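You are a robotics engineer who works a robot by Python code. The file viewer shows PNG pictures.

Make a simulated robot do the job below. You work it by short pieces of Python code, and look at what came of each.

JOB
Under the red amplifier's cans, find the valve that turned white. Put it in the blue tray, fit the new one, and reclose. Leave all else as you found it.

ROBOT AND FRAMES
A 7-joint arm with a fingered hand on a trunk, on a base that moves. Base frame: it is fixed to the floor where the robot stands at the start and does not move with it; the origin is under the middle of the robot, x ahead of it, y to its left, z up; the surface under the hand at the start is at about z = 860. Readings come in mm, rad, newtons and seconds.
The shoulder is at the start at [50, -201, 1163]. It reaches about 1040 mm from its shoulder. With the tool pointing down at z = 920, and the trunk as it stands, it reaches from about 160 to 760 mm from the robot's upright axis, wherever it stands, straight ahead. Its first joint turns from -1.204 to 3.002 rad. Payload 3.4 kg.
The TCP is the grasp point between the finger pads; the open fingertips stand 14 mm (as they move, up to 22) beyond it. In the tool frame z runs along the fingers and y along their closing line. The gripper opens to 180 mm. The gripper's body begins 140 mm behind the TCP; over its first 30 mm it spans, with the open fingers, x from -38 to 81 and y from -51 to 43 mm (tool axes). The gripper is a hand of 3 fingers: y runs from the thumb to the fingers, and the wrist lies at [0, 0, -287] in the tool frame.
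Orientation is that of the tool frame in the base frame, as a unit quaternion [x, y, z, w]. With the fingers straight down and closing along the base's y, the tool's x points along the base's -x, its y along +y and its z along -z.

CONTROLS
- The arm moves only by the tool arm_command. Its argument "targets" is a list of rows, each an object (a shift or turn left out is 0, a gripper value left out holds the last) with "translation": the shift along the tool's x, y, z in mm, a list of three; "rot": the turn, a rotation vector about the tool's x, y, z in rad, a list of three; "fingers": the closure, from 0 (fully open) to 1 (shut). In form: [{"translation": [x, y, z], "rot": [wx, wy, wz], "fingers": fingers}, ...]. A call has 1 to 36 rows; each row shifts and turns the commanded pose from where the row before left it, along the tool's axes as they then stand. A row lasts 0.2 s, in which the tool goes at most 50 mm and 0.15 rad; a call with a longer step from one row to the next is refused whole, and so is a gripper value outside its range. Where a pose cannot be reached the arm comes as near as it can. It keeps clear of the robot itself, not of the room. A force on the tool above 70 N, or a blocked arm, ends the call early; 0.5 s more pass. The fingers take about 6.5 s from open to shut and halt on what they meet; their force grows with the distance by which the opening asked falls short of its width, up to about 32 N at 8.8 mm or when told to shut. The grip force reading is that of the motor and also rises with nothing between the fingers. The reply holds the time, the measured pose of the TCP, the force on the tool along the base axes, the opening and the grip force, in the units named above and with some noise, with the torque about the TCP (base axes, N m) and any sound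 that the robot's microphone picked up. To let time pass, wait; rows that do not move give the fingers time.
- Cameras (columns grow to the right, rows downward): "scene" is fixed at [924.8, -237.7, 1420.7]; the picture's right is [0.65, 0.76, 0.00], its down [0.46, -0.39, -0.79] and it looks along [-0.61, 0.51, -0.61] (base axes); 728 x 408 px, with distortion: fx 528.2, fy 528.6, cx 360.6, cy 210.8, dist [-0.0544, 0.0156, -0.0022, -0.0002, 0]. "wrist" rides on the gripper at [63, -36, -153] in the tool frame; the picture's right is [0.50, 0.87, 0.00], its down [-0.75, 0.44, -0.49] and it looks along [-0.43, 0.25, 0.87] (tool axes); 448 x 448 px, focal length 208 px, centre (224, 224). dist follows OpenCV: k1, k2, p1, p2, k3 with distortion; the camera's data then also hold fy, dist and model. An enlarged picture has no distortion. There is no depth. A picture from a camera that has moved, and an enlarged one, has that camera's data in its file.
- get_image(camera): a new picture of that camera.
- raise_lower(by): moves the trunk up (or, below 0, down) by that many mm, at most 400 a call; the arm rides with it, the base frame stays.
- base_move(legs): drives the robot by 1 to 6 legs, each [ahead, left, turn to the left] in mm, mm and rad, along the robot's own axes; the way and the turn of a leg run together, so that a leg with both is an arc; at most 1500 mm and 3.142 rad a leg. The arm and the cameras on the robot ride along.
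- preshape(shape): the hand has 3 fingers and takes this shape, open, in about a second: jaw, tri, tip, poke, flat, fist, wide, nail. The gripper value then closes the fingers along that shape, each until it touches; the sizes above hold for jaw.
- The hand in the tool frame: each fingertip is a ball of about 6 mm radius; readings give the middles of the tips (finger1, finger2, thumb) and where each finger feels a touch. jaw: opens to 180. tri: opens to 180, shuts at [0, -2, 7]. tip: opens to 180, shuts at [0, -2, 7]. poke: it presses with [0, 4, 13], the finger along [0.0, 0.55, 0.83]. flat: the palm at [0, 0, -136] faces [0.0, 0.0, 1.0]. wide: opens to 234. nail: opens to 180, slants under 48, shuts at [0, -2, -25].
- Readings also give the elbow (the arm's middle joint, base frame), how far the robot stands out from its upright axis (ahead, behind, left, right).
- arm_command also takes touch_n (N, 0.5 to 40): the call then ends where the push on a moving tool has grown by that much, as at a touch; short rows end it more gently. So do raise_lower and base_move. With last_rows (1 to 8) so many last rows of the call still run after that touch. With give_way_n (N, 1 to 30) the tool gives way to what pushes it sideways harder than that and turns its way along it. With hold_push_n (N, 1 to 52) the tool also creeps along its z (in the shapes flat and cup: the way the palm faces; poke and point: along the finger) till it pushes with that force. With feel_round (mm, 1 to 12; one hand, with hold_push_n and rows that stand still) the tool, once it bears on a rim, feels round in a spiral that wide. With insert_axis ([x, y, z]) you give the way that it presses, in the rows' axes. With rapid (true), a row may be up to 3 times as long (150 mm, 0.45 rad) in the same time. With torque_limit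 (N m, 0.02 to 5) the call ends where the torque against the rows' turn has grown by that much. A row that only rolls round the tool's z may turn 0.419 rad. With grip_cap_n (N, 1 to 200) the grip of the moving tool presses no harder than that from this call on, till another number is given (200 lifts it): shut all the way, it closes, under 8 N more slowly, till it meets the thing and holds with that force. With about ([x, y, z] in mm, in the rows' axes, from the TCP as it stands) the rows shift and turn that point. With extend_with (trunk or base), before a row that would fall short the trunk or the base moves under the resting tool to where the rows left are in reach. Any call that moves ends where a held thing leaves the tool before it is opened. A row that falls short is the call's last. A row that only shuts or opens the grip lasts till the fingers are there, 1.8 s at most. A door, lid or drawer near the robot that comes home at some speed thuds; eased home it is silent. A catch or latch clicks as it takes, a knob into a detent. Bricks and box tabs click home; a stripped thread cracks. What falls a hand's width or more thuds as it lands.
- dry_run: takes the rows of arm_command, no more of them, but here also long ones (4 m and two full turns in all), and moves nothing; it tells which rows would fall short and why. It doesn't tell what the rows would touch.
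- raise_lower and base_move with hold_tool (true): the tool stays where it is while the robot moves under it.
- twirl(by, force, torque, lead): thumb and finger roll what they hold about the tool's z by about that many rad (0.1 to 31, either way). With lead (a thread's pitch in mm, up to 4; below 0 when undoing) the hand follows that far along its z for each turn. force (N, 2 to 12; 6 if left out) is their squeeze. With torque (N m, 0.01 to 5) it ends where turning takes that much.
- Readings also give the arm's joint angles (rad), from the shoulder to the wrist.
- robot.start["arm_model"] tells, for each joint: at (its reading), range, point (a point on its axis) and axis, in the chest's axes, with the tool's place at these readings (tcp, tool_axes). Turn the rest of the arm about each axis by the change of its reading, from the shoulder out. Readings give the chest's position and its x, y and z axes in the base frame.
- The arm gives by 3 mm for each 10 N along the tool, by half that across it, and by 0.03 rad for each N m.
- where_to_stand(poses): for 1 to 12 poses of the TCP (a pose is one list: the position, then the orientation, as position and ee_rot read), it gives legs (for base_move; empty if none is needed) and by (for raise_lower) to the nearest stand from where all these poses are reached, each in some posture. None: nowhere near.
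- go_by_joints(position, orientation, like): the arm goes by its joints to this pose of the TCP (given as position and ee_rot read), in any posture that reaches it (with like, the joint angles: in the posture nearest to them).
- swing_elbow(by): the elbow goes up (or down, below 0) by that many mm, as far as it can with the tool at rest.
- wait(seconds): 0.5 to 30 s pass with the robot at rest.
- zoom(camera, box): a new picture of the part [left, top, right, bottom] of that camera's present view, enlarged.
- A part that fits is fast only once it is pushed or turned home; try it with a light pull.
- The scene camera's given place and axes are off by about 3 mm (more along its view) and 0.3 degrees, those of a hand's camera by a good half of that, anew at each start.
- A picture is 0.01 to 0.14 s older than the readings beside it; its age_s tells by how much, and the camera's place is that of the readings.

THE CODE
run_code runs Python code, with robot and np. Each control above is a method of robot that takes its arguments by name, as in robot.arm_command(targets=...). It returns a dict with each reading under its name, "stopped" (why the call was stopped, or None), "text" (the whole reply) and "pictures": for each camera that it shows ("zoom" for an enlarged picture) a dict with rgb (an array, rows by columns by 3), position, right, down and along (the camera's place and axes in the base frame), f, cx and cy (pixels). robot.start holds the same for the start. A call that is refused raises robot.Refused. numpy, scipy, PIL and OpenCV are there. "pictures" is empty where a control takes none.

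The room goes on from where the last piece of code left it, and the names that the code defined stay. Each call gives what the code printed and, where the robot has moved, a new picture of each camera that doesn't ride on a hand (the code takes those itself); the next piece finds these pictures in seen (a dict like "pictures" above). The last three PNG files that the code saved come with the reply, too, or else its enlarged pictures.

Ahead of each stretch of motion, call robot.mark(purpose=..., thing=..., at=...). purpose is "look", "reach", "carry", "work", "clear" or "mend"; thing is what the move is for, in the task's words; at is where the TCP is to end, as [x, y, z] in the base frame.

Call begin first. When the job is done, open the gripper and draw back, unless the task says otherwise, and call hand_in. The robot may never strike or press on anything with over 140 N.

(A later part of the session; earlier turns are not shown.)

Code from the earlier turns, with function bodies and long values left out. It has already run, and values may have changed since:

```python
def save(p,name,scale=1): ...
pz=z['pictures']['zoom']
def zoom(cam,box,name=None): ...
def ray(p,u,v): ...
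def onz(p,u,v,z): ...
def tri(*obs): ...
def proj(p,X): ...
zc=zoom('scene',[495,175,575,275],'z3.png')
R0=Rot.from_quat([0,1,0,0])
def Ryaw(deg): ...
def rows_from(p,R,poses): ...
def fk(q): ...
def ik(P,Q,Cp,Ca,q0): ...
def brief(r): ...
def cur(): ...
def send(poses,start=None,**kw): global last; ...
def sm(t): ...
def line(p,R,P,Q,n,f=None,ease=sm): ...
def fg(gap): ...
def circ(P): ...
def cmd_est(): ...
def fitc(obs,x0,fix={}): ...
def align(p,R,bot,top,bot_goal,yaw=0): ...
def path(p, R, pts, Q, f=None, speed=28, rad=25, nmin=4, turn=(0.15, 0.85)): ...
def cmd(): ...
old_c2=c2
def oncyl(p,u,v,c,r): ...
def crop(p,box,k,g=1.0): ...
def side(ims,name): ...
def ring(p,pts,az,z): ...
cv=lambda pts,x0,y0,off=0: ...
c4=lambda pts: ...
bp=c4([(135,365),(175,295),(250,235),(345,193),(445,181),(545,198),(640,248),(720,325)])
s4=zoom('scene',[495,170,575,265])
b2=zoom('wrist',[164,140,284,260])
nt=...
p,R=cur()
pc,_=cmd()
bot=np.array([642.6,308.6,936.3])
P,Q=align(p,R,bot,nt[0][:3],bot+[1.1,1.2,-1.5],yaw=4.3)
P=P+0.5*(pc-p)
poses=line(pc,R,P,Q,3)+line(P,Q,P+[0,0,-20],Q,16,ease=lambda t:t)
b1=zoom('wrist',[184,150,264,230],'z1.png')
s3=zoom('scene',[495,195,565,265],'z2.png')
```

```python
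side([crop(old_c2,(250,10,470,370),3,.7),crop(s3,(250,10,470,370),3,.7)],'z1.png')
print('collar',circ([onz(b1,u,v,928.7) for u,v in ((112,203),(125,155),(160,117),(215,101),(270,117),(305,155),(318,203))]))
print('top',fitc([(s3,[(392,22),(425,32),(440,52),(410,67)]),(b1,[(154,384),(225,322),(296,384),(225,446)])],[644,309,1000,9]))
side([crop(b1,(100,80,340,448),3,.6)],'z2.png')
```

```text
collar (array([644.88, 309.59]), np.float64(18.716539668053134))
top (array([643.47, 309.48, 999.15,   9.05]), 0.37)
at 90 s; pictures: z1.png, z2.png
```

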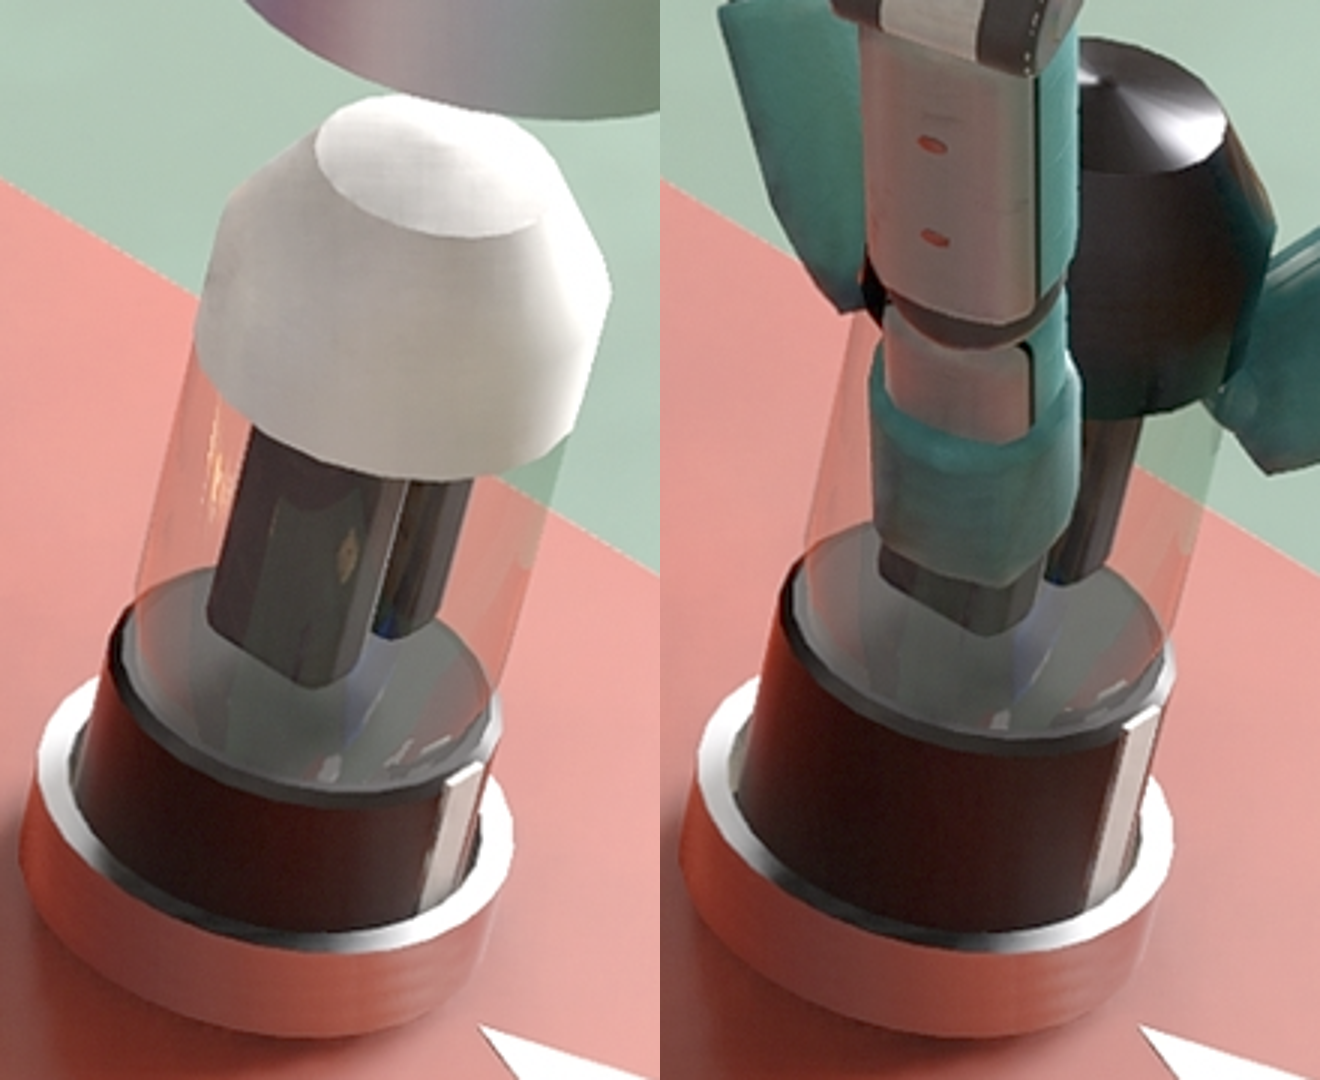

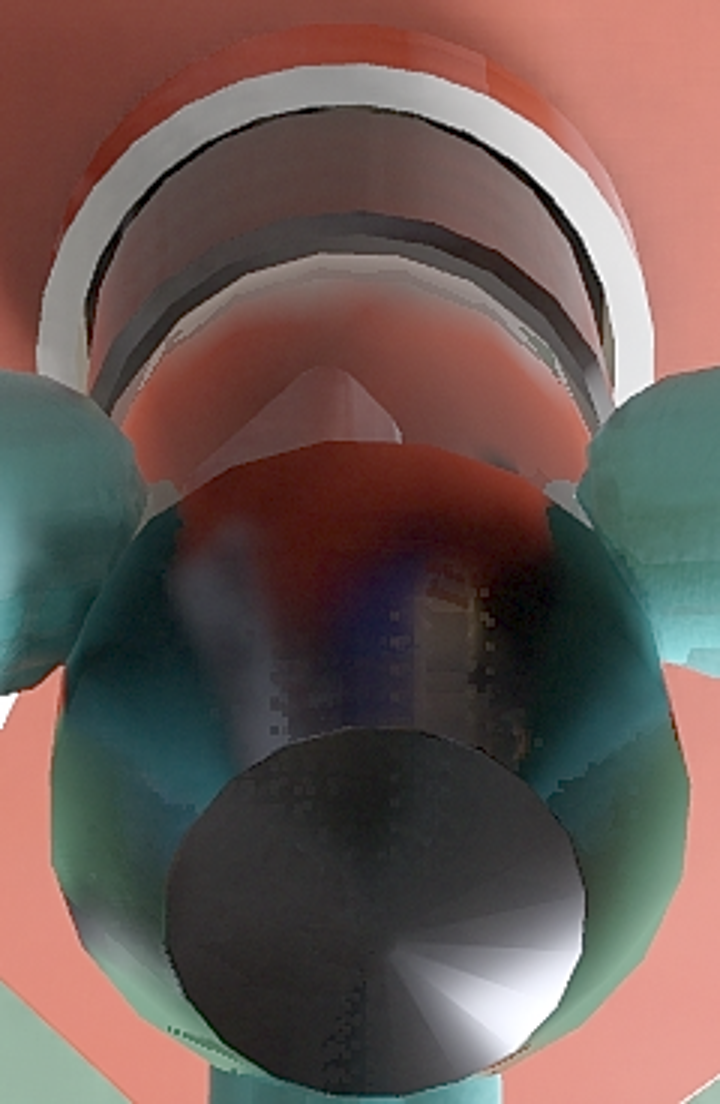

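```python
p,R=cur()
r=send([(p,R,1.0)]+line(p,R,p+[0,0,-14],R,12,ease=lambda t:t),touch_n=22,grip_cap_n=20)
s3=zoom('scene',[495,195,565,265],'z2.png')
side([crop(old_c2,(250,10,470,370),3,.7),crop(s3,(250,10,470,370),3,.7)],'z1.png')
```

```text
{'time_s': 93.0, 'position': [644.6, 311.3, 975.3], 'ee_rot': [-0.144, 0.99, 0.009, 0.004], 'contact_force': [0.7, -0.6, 17.9], 'torque': [-0.03, 0.03, 0.03], 'finger_gap': 29.5, 'grip_force': 19.6, 'fingertips': [[15.9, 9.1, 5.9], [-14.5, 7.4, 6.3], [0.0, -17.9, 5.9]], 'stopped': None} {'touch': [[13.7, 7.8, 6.6], [-10.7, 6.2, 6.0], [1.3, -15.5, 5.9]], 'joint angles': [1.857, 0.154, -1.557, 1.377, -1.401, 1.616, 2.512], "joints allow a turn about the tool's z of": [0.524, -5.411], 'heard': 'snap'}
at 93 s; pictures: scene, z2.png, z1.png
```

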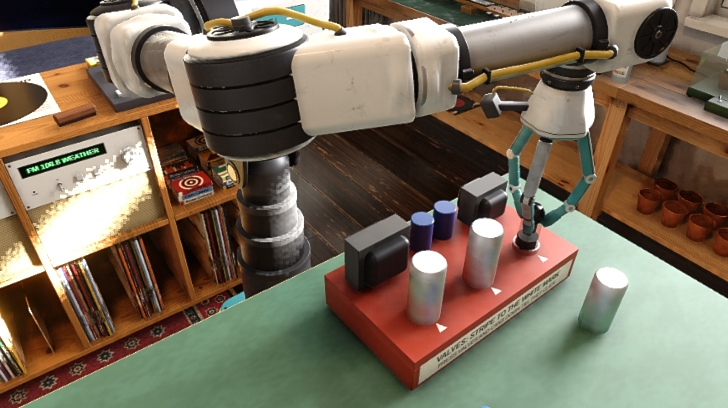

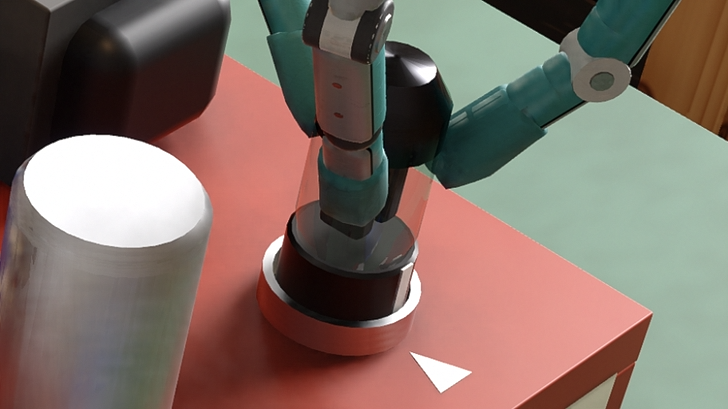

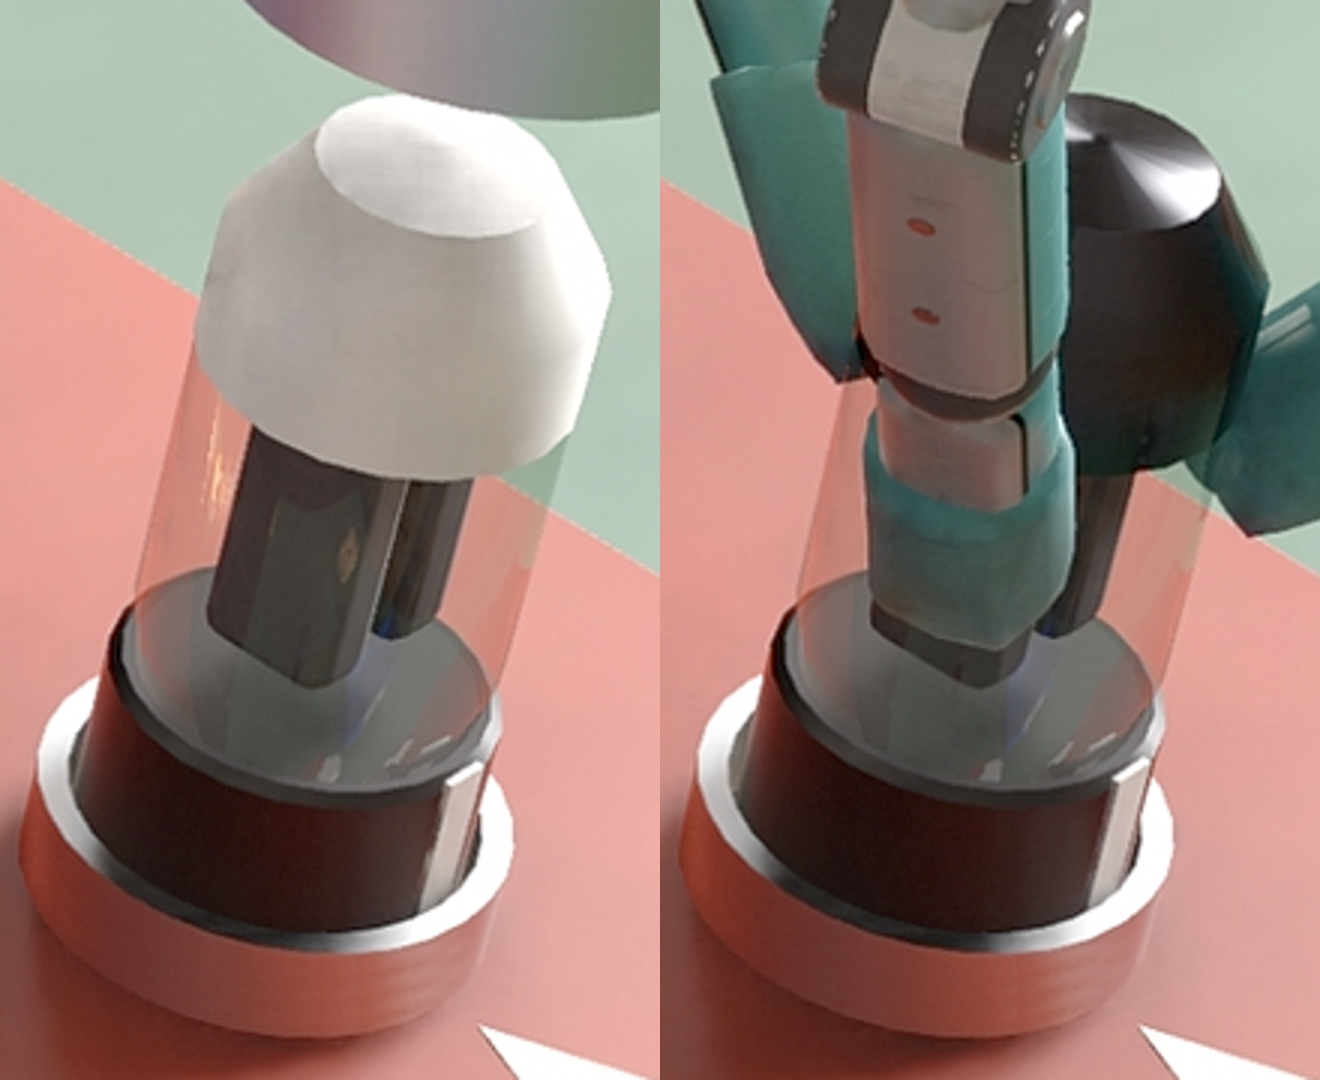

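```python
robot.mark(purpose='clear',thing='new valve',at=[644,309,1030])
p,R=cur()
r=send([(p,R,fg(50))])
robot.mark(purpose='reach',thing='third can',at=[767,318,922])
p,R=cmd();print(p)
K=np.array([767.4,318.3,922])
r=send(path(p,R,[[644.3,309.5,1030],[*K[:2],1025],K],R0,rad=28,speed=32,f=fg(64),turn=(0.3,0.7)),start=(p,R))
b1=zoom('wrist',[144,110,304,270],'z1.png')
s3=zoom('scene',[495,195,565,265],'z2.png')
```

```text
{'time_s': 95.2, 'position': [644.2, 311.4, 975.8], 'ee_rot': [-0.144, 0.99, 0.009, 0.003], 'contact_force': [-0.3, -0.2, 0.0], 'torque': [-0.04, -0.03, -0.07], 'finger_gap': 50.0, 'grip_force': 0.1, 'fingertips': [[26.9, 15.4, 7.3], [-27.0, 14.9, 7.5], [0.0, -31.0, 7.1]], 'stopped': None} {'mean force': [-0.16, -0.06, 0.32], 'joint angles': [1.861, 0.155, -1.555, 1.381, -1.4, 1.621, 2.515], "joints allow a turn about the tool's z of": [0.524, -5.411]}
[644.14 311.28 966.5 ]
{'time_s': 98.6, 'position': [766.9, 318.5, 922.0], 'ee_rot': [0.0, 1.0, 0.0, 0.0], 'contact_force': [-0.7, 0.0, 0.1], 'torque': [0.02, -0.01, 0.02], 'finger_gap': 64.3, 'grip_force': 0.1, 'fingertips': [[33.0, 19.6, 6.9], [-33.0, 19.0, 6.8], [-0.2, -38.3, 7.0]], 'stopped': None} {'joint angles': [1.785, -0.014, -1.635, 0.855, -1.445, 1.585, 2.436], "joints allow a turn about the tool's z of": [0.524, -5.411]}
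at 99 s; pictures: scene, z1.png, z2.png
```

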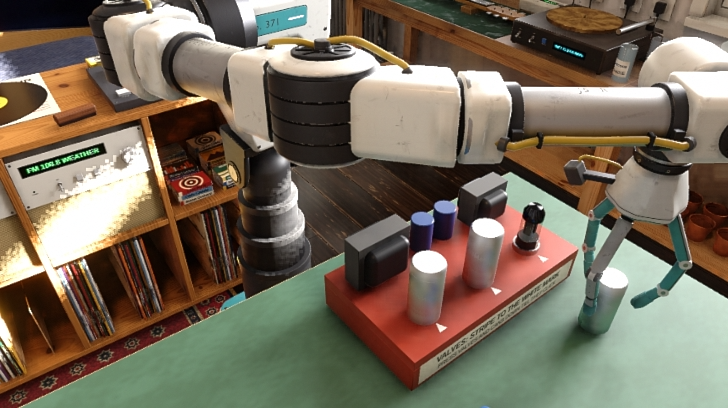

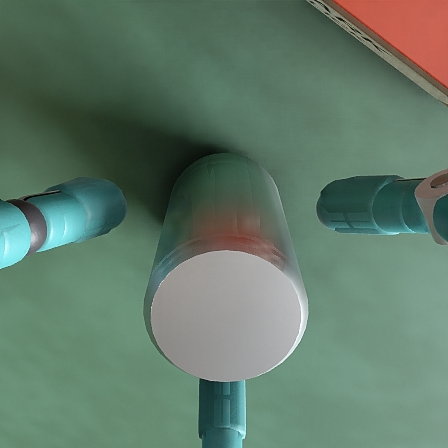

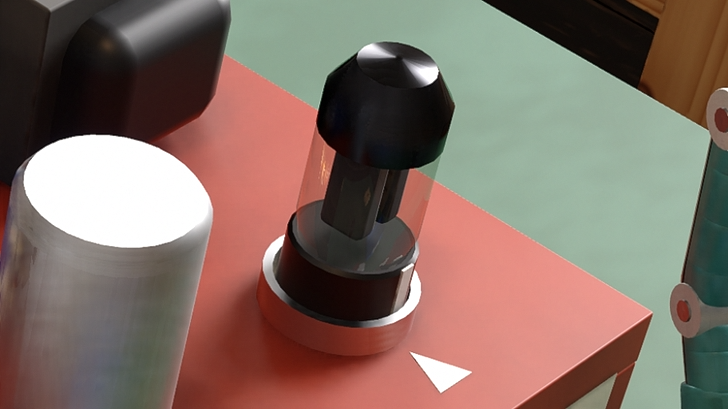

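```python
p,R=cur()
r=send([(p,R,1.0),(p,R,1.0)],grip_cap_n=12)
if len(r.get('touch',[]))==3 and r['finger_gap']>34:
    robot.mark(purpose='carry',thing='third can',at=[644,309,980])
    p,R=cmd()
    r=send(path(p,R,[[p[0],p[1],1078],[644.2,308.8,1078],[644.2,308.8,1064]],R0,rad=55,speed=30),start=(p,R))
    b1=zoom('wrist',[144,110,304,270],'z1.png')
    c1=zoom('scene',[490,115,590,275],'z2.png')
    side([crop(b1,(130,100,330,400),3,.8),crop(c1,(270,40,470,340),3,.8)],'z3.png')
```

```text
{'time_s': 100.3, 'position': [766.8, 318.6, 922.0], 'ee_rot': [0.0, 1.0, 0.0, 0.0], 'contact_force': [0.4, 0.9, -0.2], 'torque': [-0.02, 0.0, 0.01], 'finger_gap': 39.0, 'grip_force': 8.4, 'fingertips': [[20.6, 13.1, 7.5], [-22.4, 13.1, 7.2], [0.3, -23.9, 7.2]], 'stopped': None} {'mean force': [0.05, -0.11, -0.25], 'touch': [[17.5, 11.0, 6.7], [-20.1, 11.3, 6.9], [1.4, -19.4, 6.8]], 'joint angles': [1.785, -0.014, -1.635, 0.855, -1.445, 1.585, 2.436], "joints allow a turn about the tool's z of": [0.524, -5.411]}
{'time_s': 103.6, 'position': [645.0, 307.3, 1063.6], 'ee_rot': [0.001, 1.0, 0.0, 0.0], 'contact_force': [-0.3, -0.3, -1.0], 'torque': [-0.01, -0.01, -0.01], 'finger_gap': 39.7, 'grip_force': 8.3, 'fingertips': [[20.6, 13.1, 7.5], [-23.7, 13.4, 6.5], [0.3, -23.9, 7.2]], 'stopped': None} {'touch': [[17.1, 11.0, 7.3], [-20.2, 9.9, 6.3], [0.7, -20.3, 7.2]], 'joint angles': [1.983, 0.124, -1.499, 1.283, -1.311, 1.751, 2.765], "joints allow a turn about the tool's z of": [0.698, -5.76]}
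at 104 s; pictures: scene, z1.png, z2.png, z3.png
```

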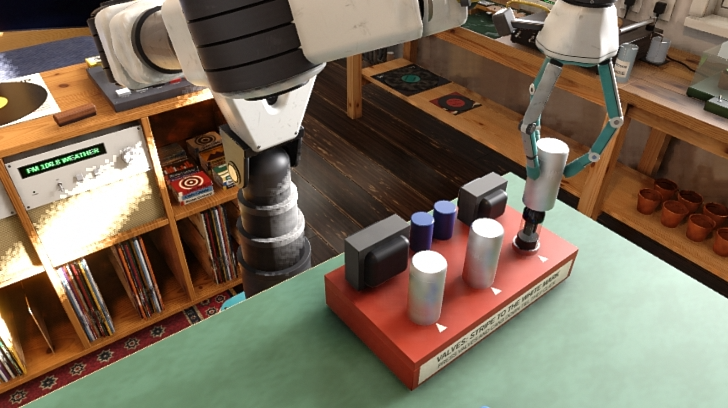

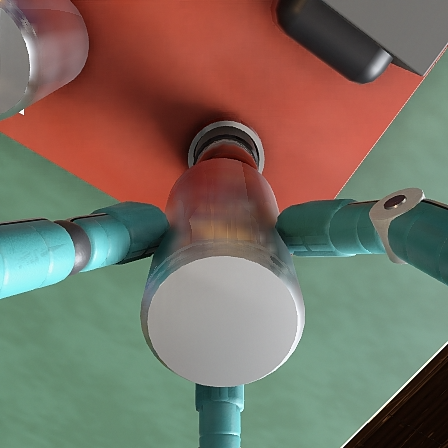

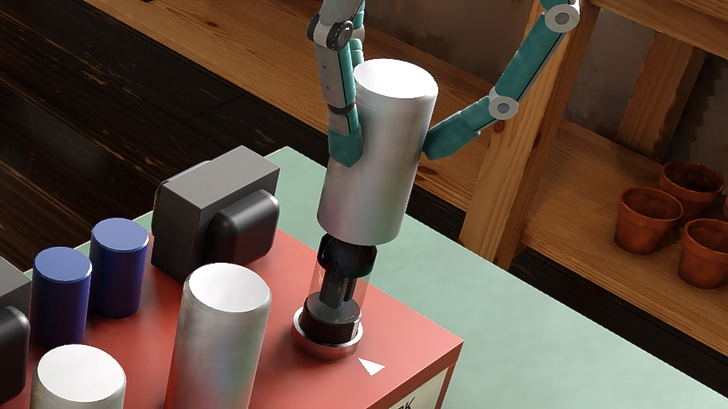

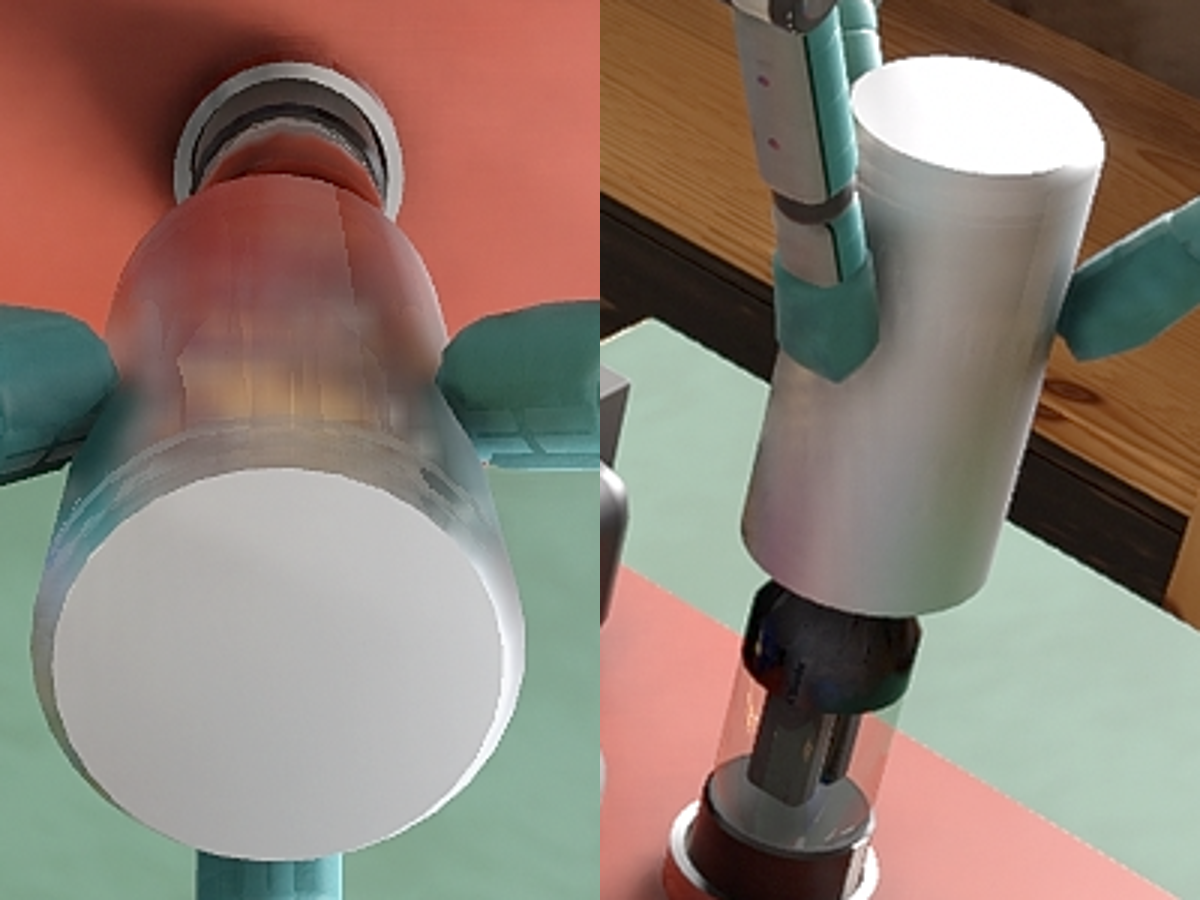

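```python
print('collar wrist',circ([onz(b1,u,v,928.7) for u,v in cv([(173,175),(195,105),(240,72),(287,62),(340,73),(385,110),(405,175)],130,100)]))
rim=fitc([(c1,cv([(742,530),(760,565),(810,597),(890,616),(950,607),(982,585)],270,40,600)),(b1,cv([(125,270),(165,212),(220,182),(275,173),(335,183),(390,218),(428,272)],130,100))],[645,308,1003,21],{3:21});print('can rim',rim)
top=fitc([(c1,cv([(853,98),(880,67),(945,56),(1030,73),(1005,174),(920,160)],270,40,600)),(b1,cv([(52,663),(275,467),(503,663),(277,861)],130,100))],[645,308,1090,19]);print('can top',top)
print(cur()[0],cmd()[0])
```

```text
collar wrist (array([645.02, 309.66]), np.float64(19.143355222093618))
can rim (array([ 646.77,  308.39, 1003.12,   21.  ]), 0.25)
can top (array([ 646.37,  308.58, 1089.29,   18.95]), 0.34)
[ 645.   307.3 1063.6] [ 643.73  308.4  1064.  ]
at 104 s; pictures: scene
```

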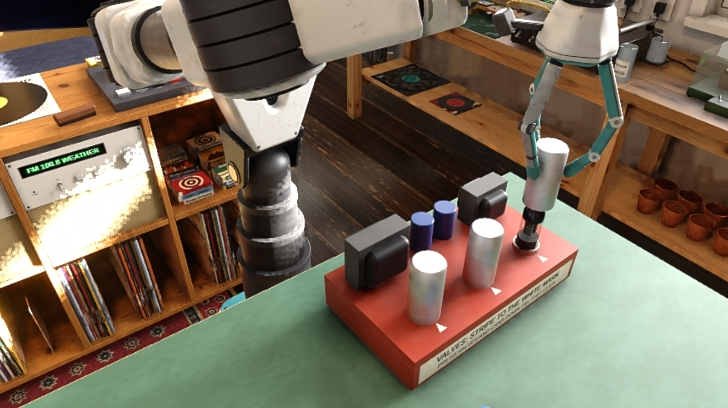

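```python
robot.mark(purpose='work',thing='third can',at=[643,308,979])
pc,R=cmd()
P=np.array([642.9,308.3,994])
poses=line(pc,R,P,R,10)+line(P,R,P+[0,0,-20],R,14,ease=lambda t:t)
r=send(poses,start=(pc,R),touch_n=12)
c1=zoom('scene',[495,175,575,275],'z1.png')
side([crop(zc,(240,40,460,370),2,1),crop(c1,(240,40,460,370),2,1)],'z2.png')
```

```text
{'time_s': 109.2, 'position': [643.9, 308.6, 988.4], 'ee_rot': [0.001, 1.0, 0.0, 0.0], 'contact_force': [0.6, 0.7, 3.8], 'torque': [0.0, -0.02, 0.0], 'finger_gap': 41.3, 'grip_force': 12.4, 'fingertips': [[20.9, 11.5, 5.2], [-22.5, 12.1, 6.0], [-0.2, -23.1, 6.3]], 'stopped': "stopped in row 20: the force on the tool changed by as much as was asked; the commanded pose now lies on the row's line, as far along as the tool got"} {'touch': [[17.0, 11.6, 5.7], [-20.2, 10.0, 5.6], [0.9, -21.2, 6.0]], 'joint angles': [1.887, 0.145, -1.555, 1.363, -1.381, 1.651, 2.8], "joints allow a turn about the tool's z of": [0.175, -5.76], 'stopped in row 20': "the force on the tool changed by as much as was asked; the commanded pose now lies on the row's line, as far along as the tool got"}
at 109 s; pictures: scene, z1.png, z2.png
```

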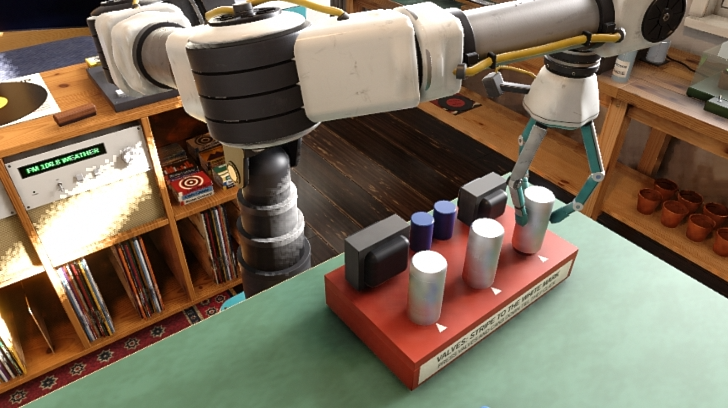

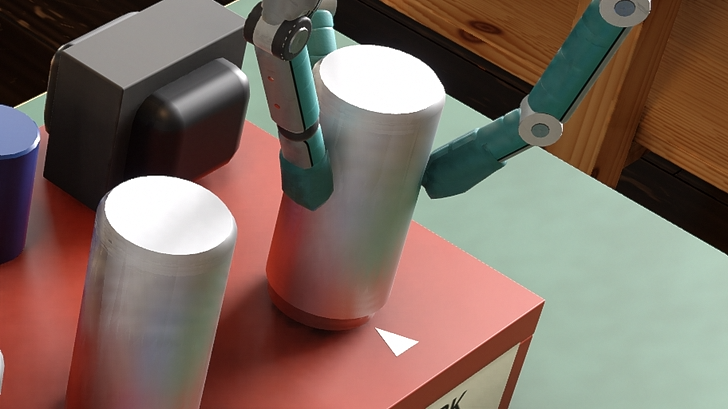

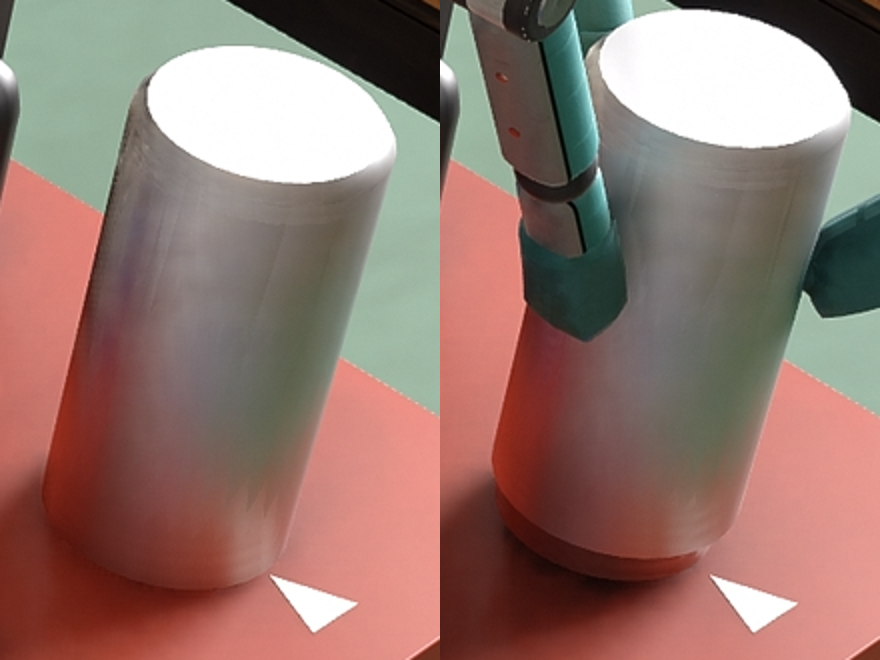

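```python
c2=zoom('scene',[505,215,555,265],'z1.png')
b1=zoom('wrist',[144,110,304,270])
side([crop(b1,(130,100,330,400),3,.8)],'z2.png')
```

```text
at 109 s; pictures: z1.png, z2.png
```

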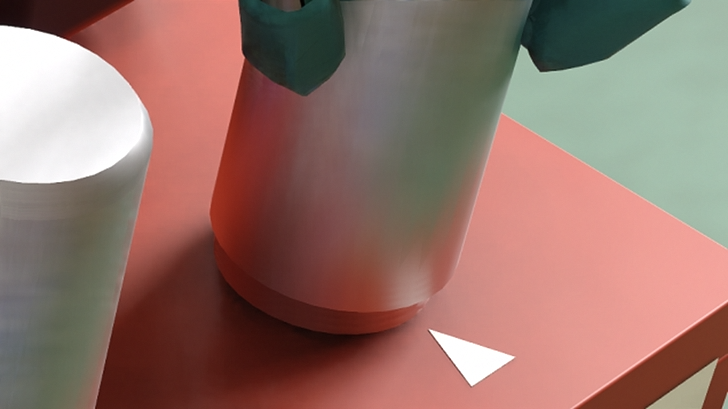

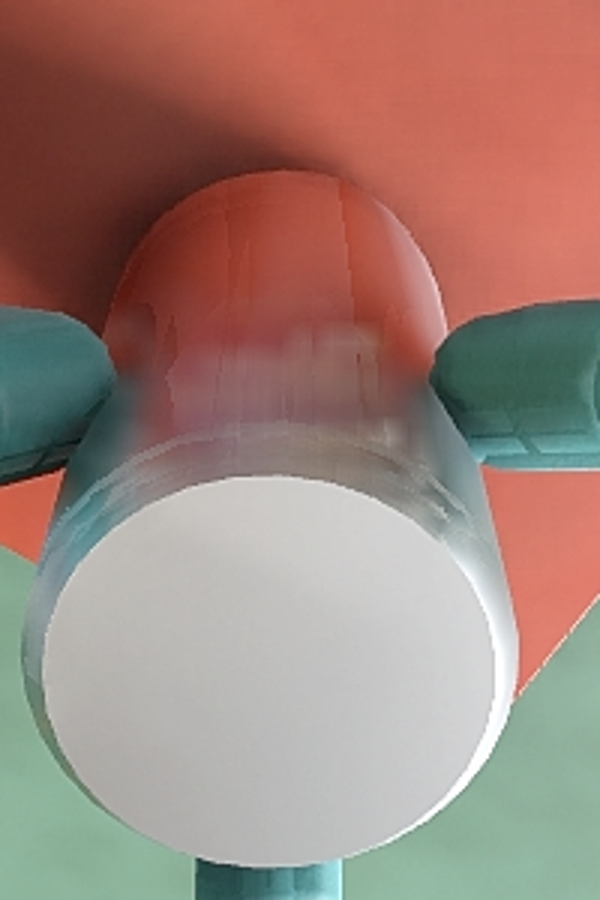

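```python
rp=[(211,222),(222,253),(245,277),(285,299),(330,310),(370,312),(410,306),(440,290)]
for z in (927,928,929): print('rim scene',fitc([(c2,rp)],[645,308,z,21],{2:z}))
print('collar bot',fitc([(c2,[(217,270),(240,299),(280,322),(320,332),(360,334),(395,327),(418,314)])],[645,308,920,19],{2:920}))
wp=cv([(125,265),(165,210),(220,179),(277,170),(335,179),(390,213),(428,268)],130,100)
print('rim wrist',fitc([(b1,wp)],[645,308,928,21],{2:928,3:21}))
print('rim both',fitc([(c2,rp),(b1,wp)],[645,308,928,21]))
print('seated rim',fitc([(zc,[(u/2+240,v/2+40) for u,v in ((42,500),(60,540),(110,575),(180,590),(240,584),(280,560))])],[645,308,920,21],{2:920}))
tp=[((u-440)/2+240,v/2+40) for u,v in ((600,60),(625,25),(690,9),(780,27),(745,148),(670,131))]
print('top',fitc([(c1,tp),(b1,cv([(43,672),(268,476),(496,672),(270,868)],130,100))],[645,308,1015,19]))
print('seated top',fitc([(zc,[(u/2+240,v/2+40) for u,v in ((147,97),(170,62),(240,45),(330,64),(300,184),(220,168))])],[645,308,1006,19],{2:1006}))
```

```text
rim scene (array([644.33, 308.79, 927.  ,  20.93]), 0.34)
rim scene (array([644.9 , 307.68, 928.  ,  20.88]), 0.34)
rim scene (array([645.47, 306.57, 929.  ,  20.84]), 0.34)
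collar bot (array([643.72, 308.84, 920.  ,  19.17]), 0.17)
rim wrist (array([645.71, 308.16, 928.  ,  21.  ]), 0.09)
rim both (array([645.09, 307.74, 927.65,  20.49]), 0.44)
seated rim (array([644.27, 308.28, 920.  ,  21.21]), 0.37)
top (array([ 646.19,  308.05, 1015.1 ,   19.26]), 0.23)
seated top (array([ 644.4 ,  309.99, 1006.  ,   19.39]), 0.2)
at 109 s; pictures: none, as the robot has not moved
```

```python
robot.mark(purpose='mend',thing='third can',at=[642.5,310,979])
p,R=cur();pc,_=cmd();print(p,pc)
P=p+[-1.5,1.5,2.5]
r=send(line(pc,R,P,R,3),start=(pc,R))
c2=zoom('scene',[505,215,555,265],'z1.png')
b1=zoom('wrist',[144,110,304,270])
side([crop(b1,(130,100,330,400),3,.8)],'z2.png')
```

```text
[643.9 308.6 988.4] [643.4  308.63 987.5 ]
{'time_s': 110.1, 'position': [641.6, 310.2, 991.4], 'ee_rot': [0.0, 1.0, 0.0, 0.0], 'contact_force': [0.1, 0.0, -0.2], 'torque': [-0.02, -0.02, -0.01], 'finger_gap': 41.0, 'grip_force': 12.0, 'fingertips': [[20.4, 12.1, 6.5], [-22.0, 13.2, 6.3], [-0.2, -23.1, 6.3]], 'stopped': None} {'touch': [[18.0, 11.3, 7.0], [-20.1, 10.4, 6.0], [0.8, -21.1, 5.2]], 'joint angles': [1.888, 0.143, -1.552, 1.367, -1.377, 1.653, 2.805], "joints allow a turn about the tool's z of": [0.175, -5.76]}
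at 110 s; pictures: scene, z1.png, z2.png
```

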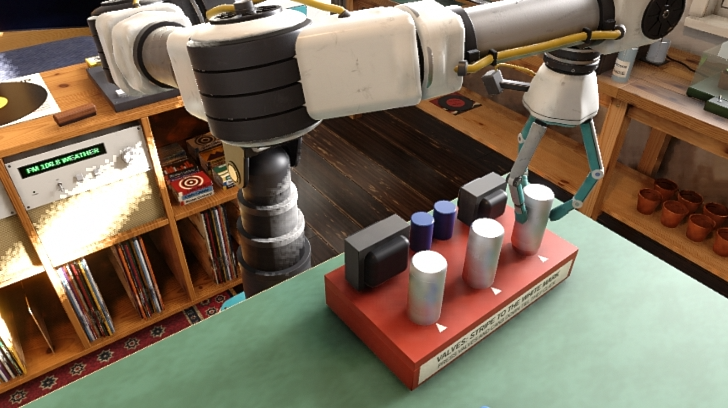

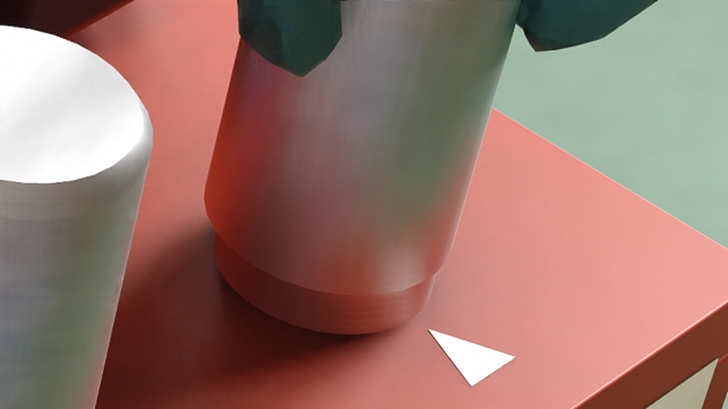

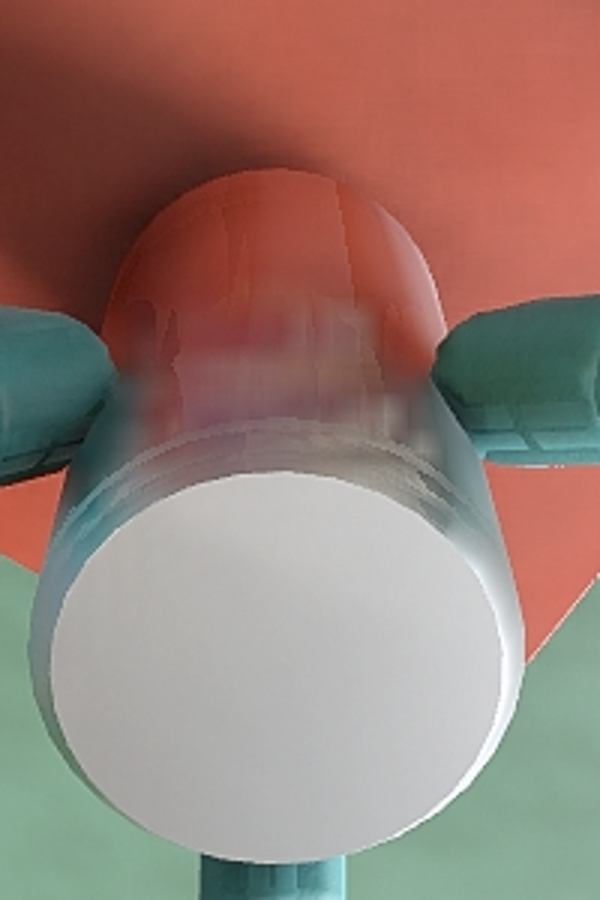

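```python
rp=[(205,203),(215,234),(238,258),(280,281),(325,292),(365,295),(405,289),(435,274)]
for z in (930,931): print('rim scene',fitc([(c2,rp)],[645,308,z,21],{2:z}))
wp=cv([(122,265),(162,209),(217,178),(274,169),(332,178),(388,212),(426,268)],130,100)
print('rim wrist',fitc([(b1,wp)],[645,308,930.5,21],{2:930.5,3:21}))
print('rim both',fitc([(c2,rp),(b1,wp)],[645,308,930,21]));print(cmd()[0])
```

```text
rim scene (array([642.6 , 308.99, 930.  ,  21.23]), 0.32)
rim scene (array([643.17, 307.88, 931.  ,  21.18]), 0.32)
rim wrist (array([643.09, 310.63, 930.5 ,  21.  ]), 0.09)
rim both (array([642.46, 310.13, 928.25,  20.33]), 0.86)
[641.93 309.87 991.1 ]
at 110 s; pictures: scene
```

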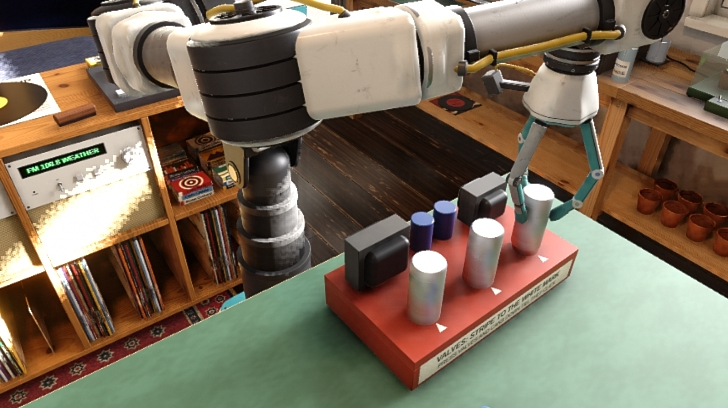

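```python
robot.mark(purpose='work',thing='third can',at=[642.7,310,979])
pc,R=cmd()
P=np.array([642.7,310.0,990])
r=send(line(pc,R,P,R,2)+line(P,R,P+[0,0,-16],R,12,ease=lambda t:t),start=(pc,R),touch_n=14)
c1=zoom('scene',[495,175,575,275],'z1.png')
side([crop(zc,(240,40,460,370),2,1),crop(c1,(240,40,460,370),2,1)],'z2.png')
```

```text
{'time_s': 113.1, 'position': [641.9, 310.2, 980.4], 'ee_rot': [0.001, 1.0, 0.001, 0.0], 'contact_force': [1.5, -0.4, 10.8], 'torque': [-0.02, 0.04, 0.0], 'finger_gap': 40.4, 'grip_force': 12.0, 'fingertips': [[20.4, 12.1, 6.5], [-23.3, 12.7, 5.3], [-0.2, -23.1, 6.3]], 'stopped': None} {'touch': [[17.7, 11.0, 7.1], [-19.5, 9.5, 6.3], [1.1, -21.7, 5.0]], 'joint angles': [1.873, 0.147, -1.562, 1.372, -1.389, 1.635, 2.805], "joints allow a turn about the tool's z of": [0.175, -5.76], 'heard': 'snap'}
at 113 s; pictures: scene, z1.png, z2.png
```

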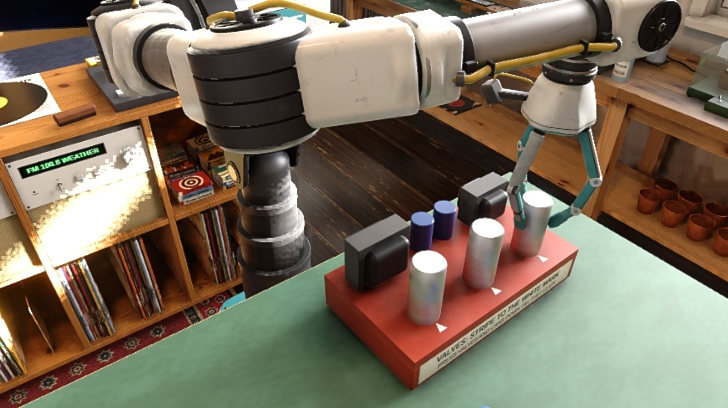

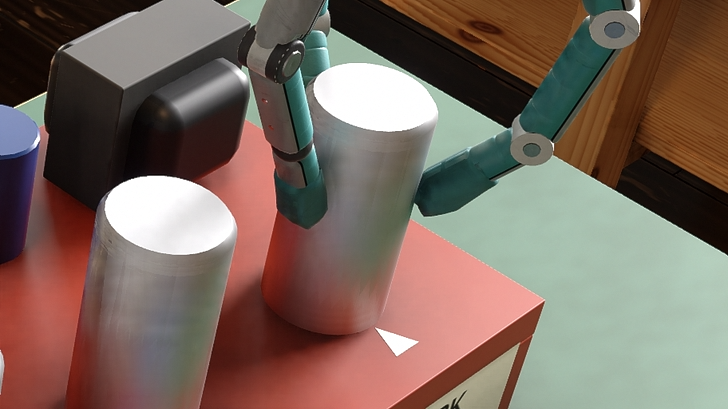

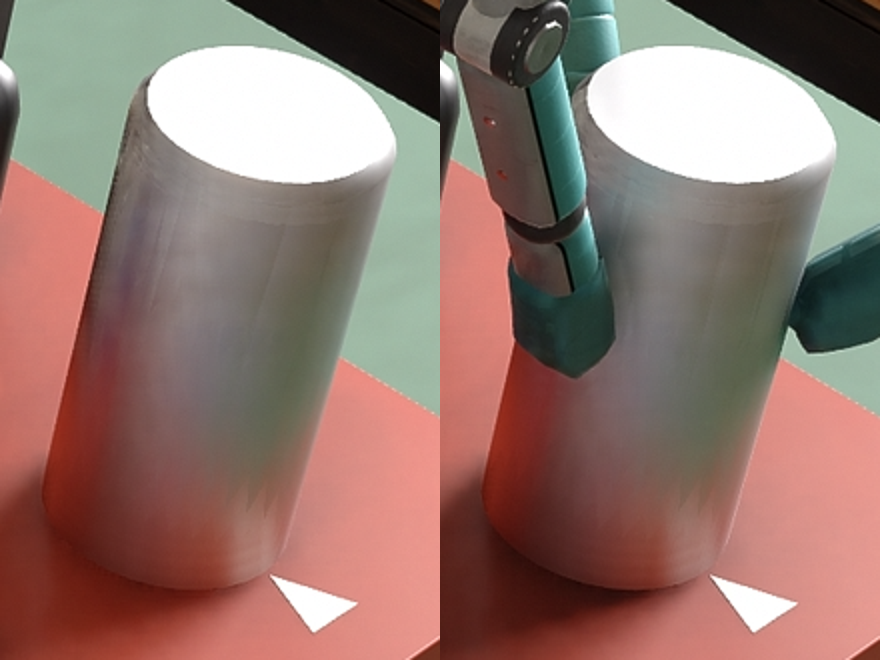

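```python
robot.mark(purpose='clear',thing='third can',at=[590,150,1115])
p,R=cur()
r=send([(p,R,fg(66))])
p,R=cmd()
poses=path(p,R,[[644,309,1085],[590,150,1115]],R,rad=40,speed=36,f=fg(100))
d=robot.dry_run(targets=rows_from(p,R,poses));print(d['text'])
if 'every row is in reach' in d['text']:
    r=send(poses,start=(p,R))
    w3=robot.get_image(camera='wrist')['pictures']['wrist'];save(w3,'w.png',2)
    u,v=proj(w3,[850,52,890])[0]
    t=zoom('wrist',[int(u-50),int(v-50),int(u+50),int(v+50)],'z1.png')
    e=zoom('scene',[310,160,600,400]);side([crop(pz,(130,0,590,409),2),crop(e,(130,0,590,409),2)],'z2.png')
```

```text
{'time_s': 115.4, 'position': [643.2, 309.0, 981.0], 'ee_rot': [0.002, 1.0, 0.0, 0.0], 'contact_force': [0.4, -0.1, 0.2], 'torque': [0.0, 0.0, 0.02], 'finger_gap': 65.0, 'grip_force': 0.0, 'fingertips': [[33.8, 19.7, 6.9], [-34.4, 19.2, 6.3], [0.2, -38.5, 7.2]], 'stopped': None} {'mean force': [-0.26, 0.17, 0.14], 'joint angles': [1.874, 0.148, -1.56, 1.375, -1.388, 1.639, 2.806], "joints allow a turn about the tool's z of": [0.175, -5.76]}
every row is in reach
fingertips at the last pose, as now bent (base frame): [[557.0, 170.0, 1108.0], [625.0, 169.0, 1108.0], [590.0, 111.0, 1108.0]]
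{'time_s': 118.3, 'position': [590.7, 148.7, 1116.7], 'ee_rot': [0.001, 1.0, 0.001, 0.0], 'contact_force': [0.8, -0.8, 0.6], 'torque': [0.03, 0.01, 0.0], 'finger_gap': 99.8, 'grip_force': 0.1, 'fingertips': [[49.1, 28.8, 8.5], [-49.4, 28.1, 5.9], [-0.5, -55.7, 7.2]], 'stopped': None} {'joint angles': [2.19, 0.541, -1.621, 1.667, -1.11, 1.731, 2.724], "joints allow a turn about the tool's z of": [0.349, -5.76]}
at 118 s; pictures: scene, w.png, z1.png, z2.png
```

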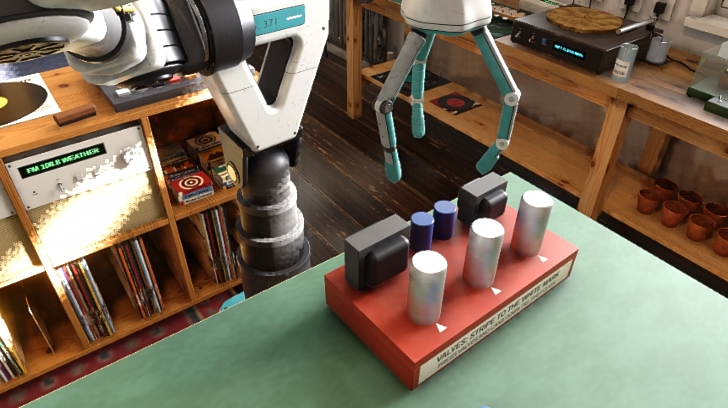

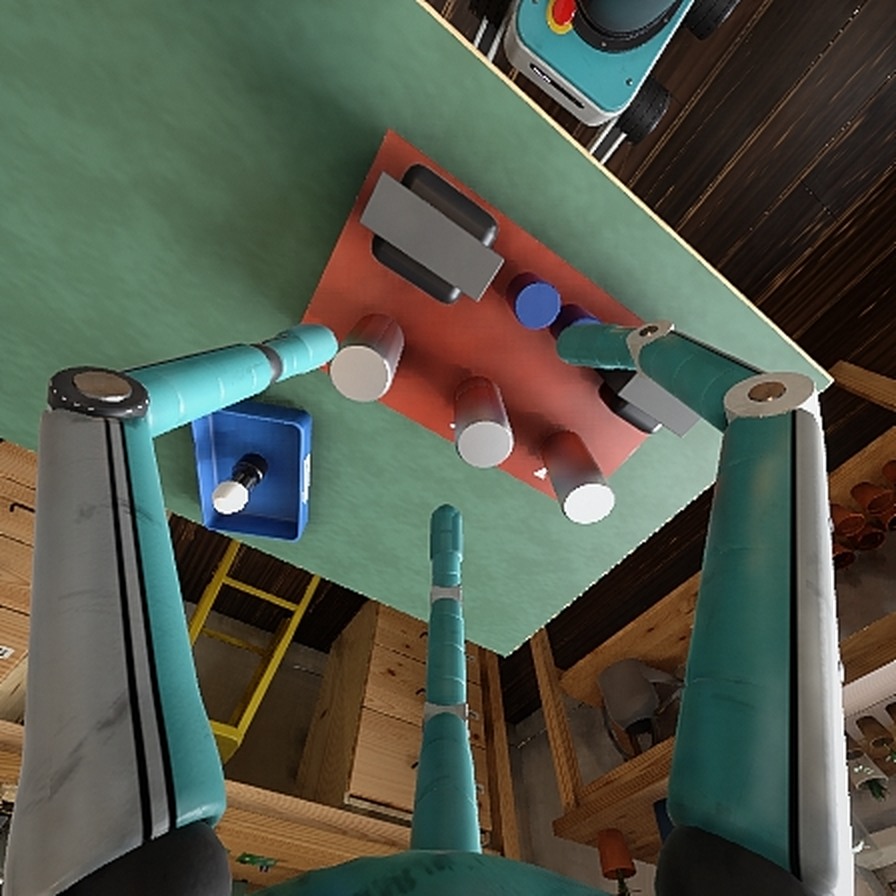

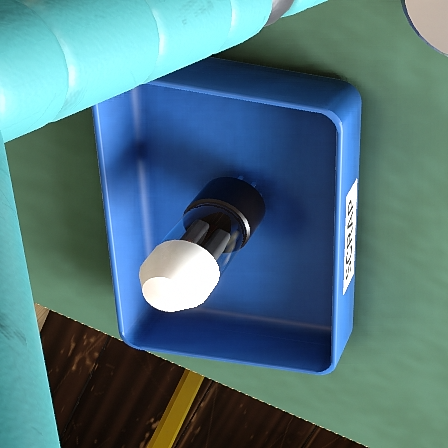

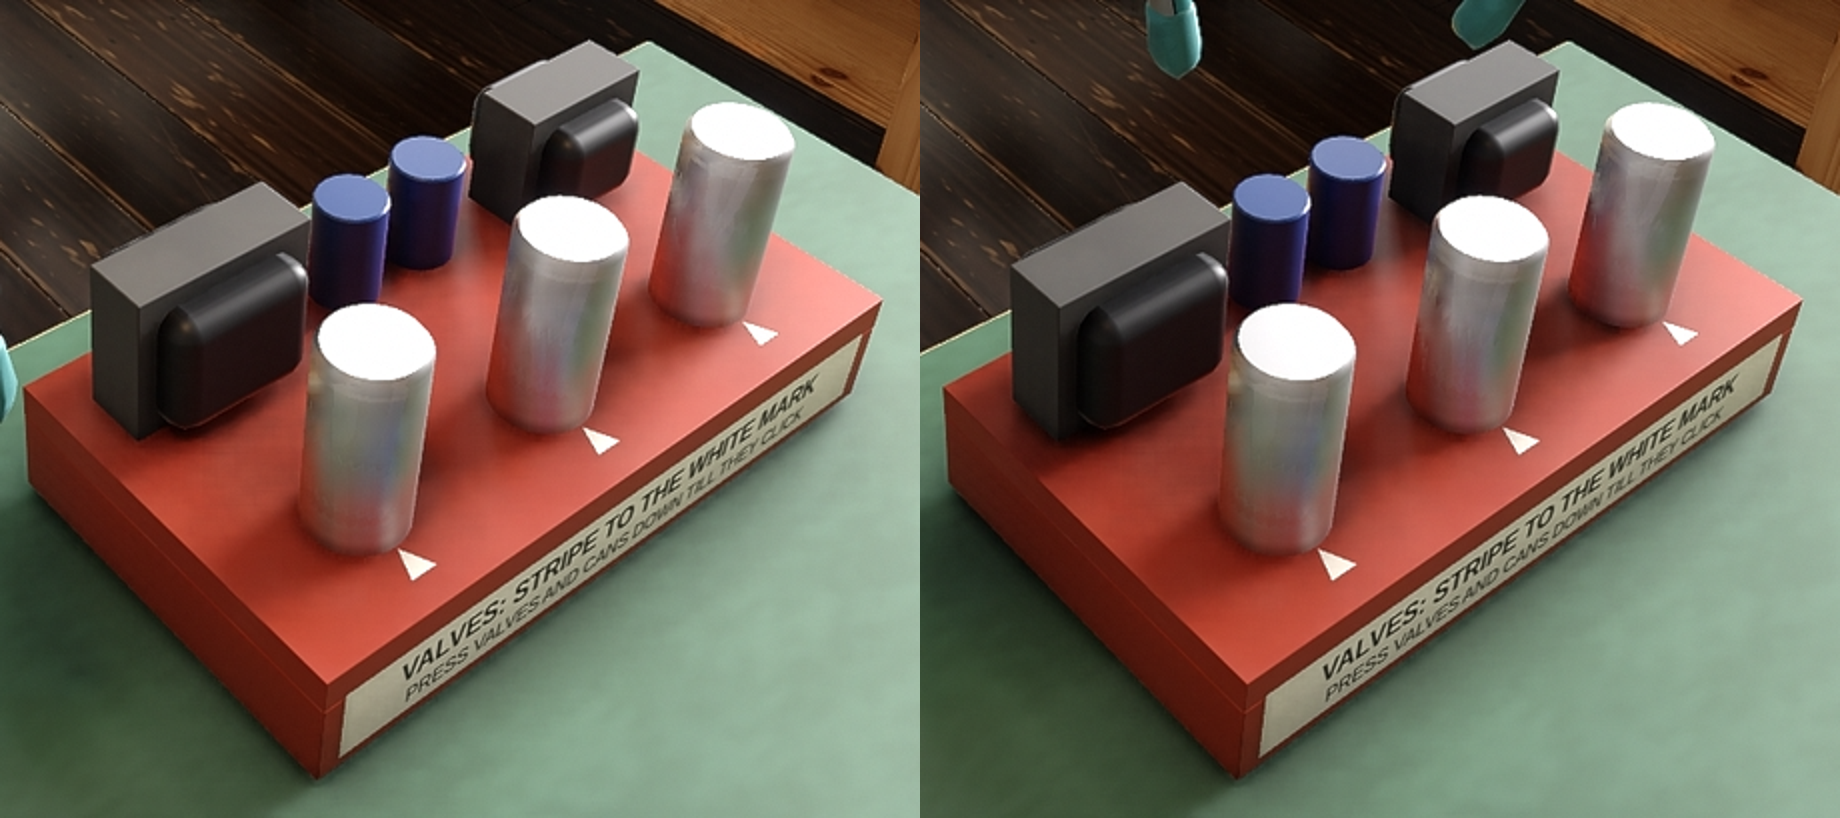

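Request:
hand_in()

```text
Handed in.
```

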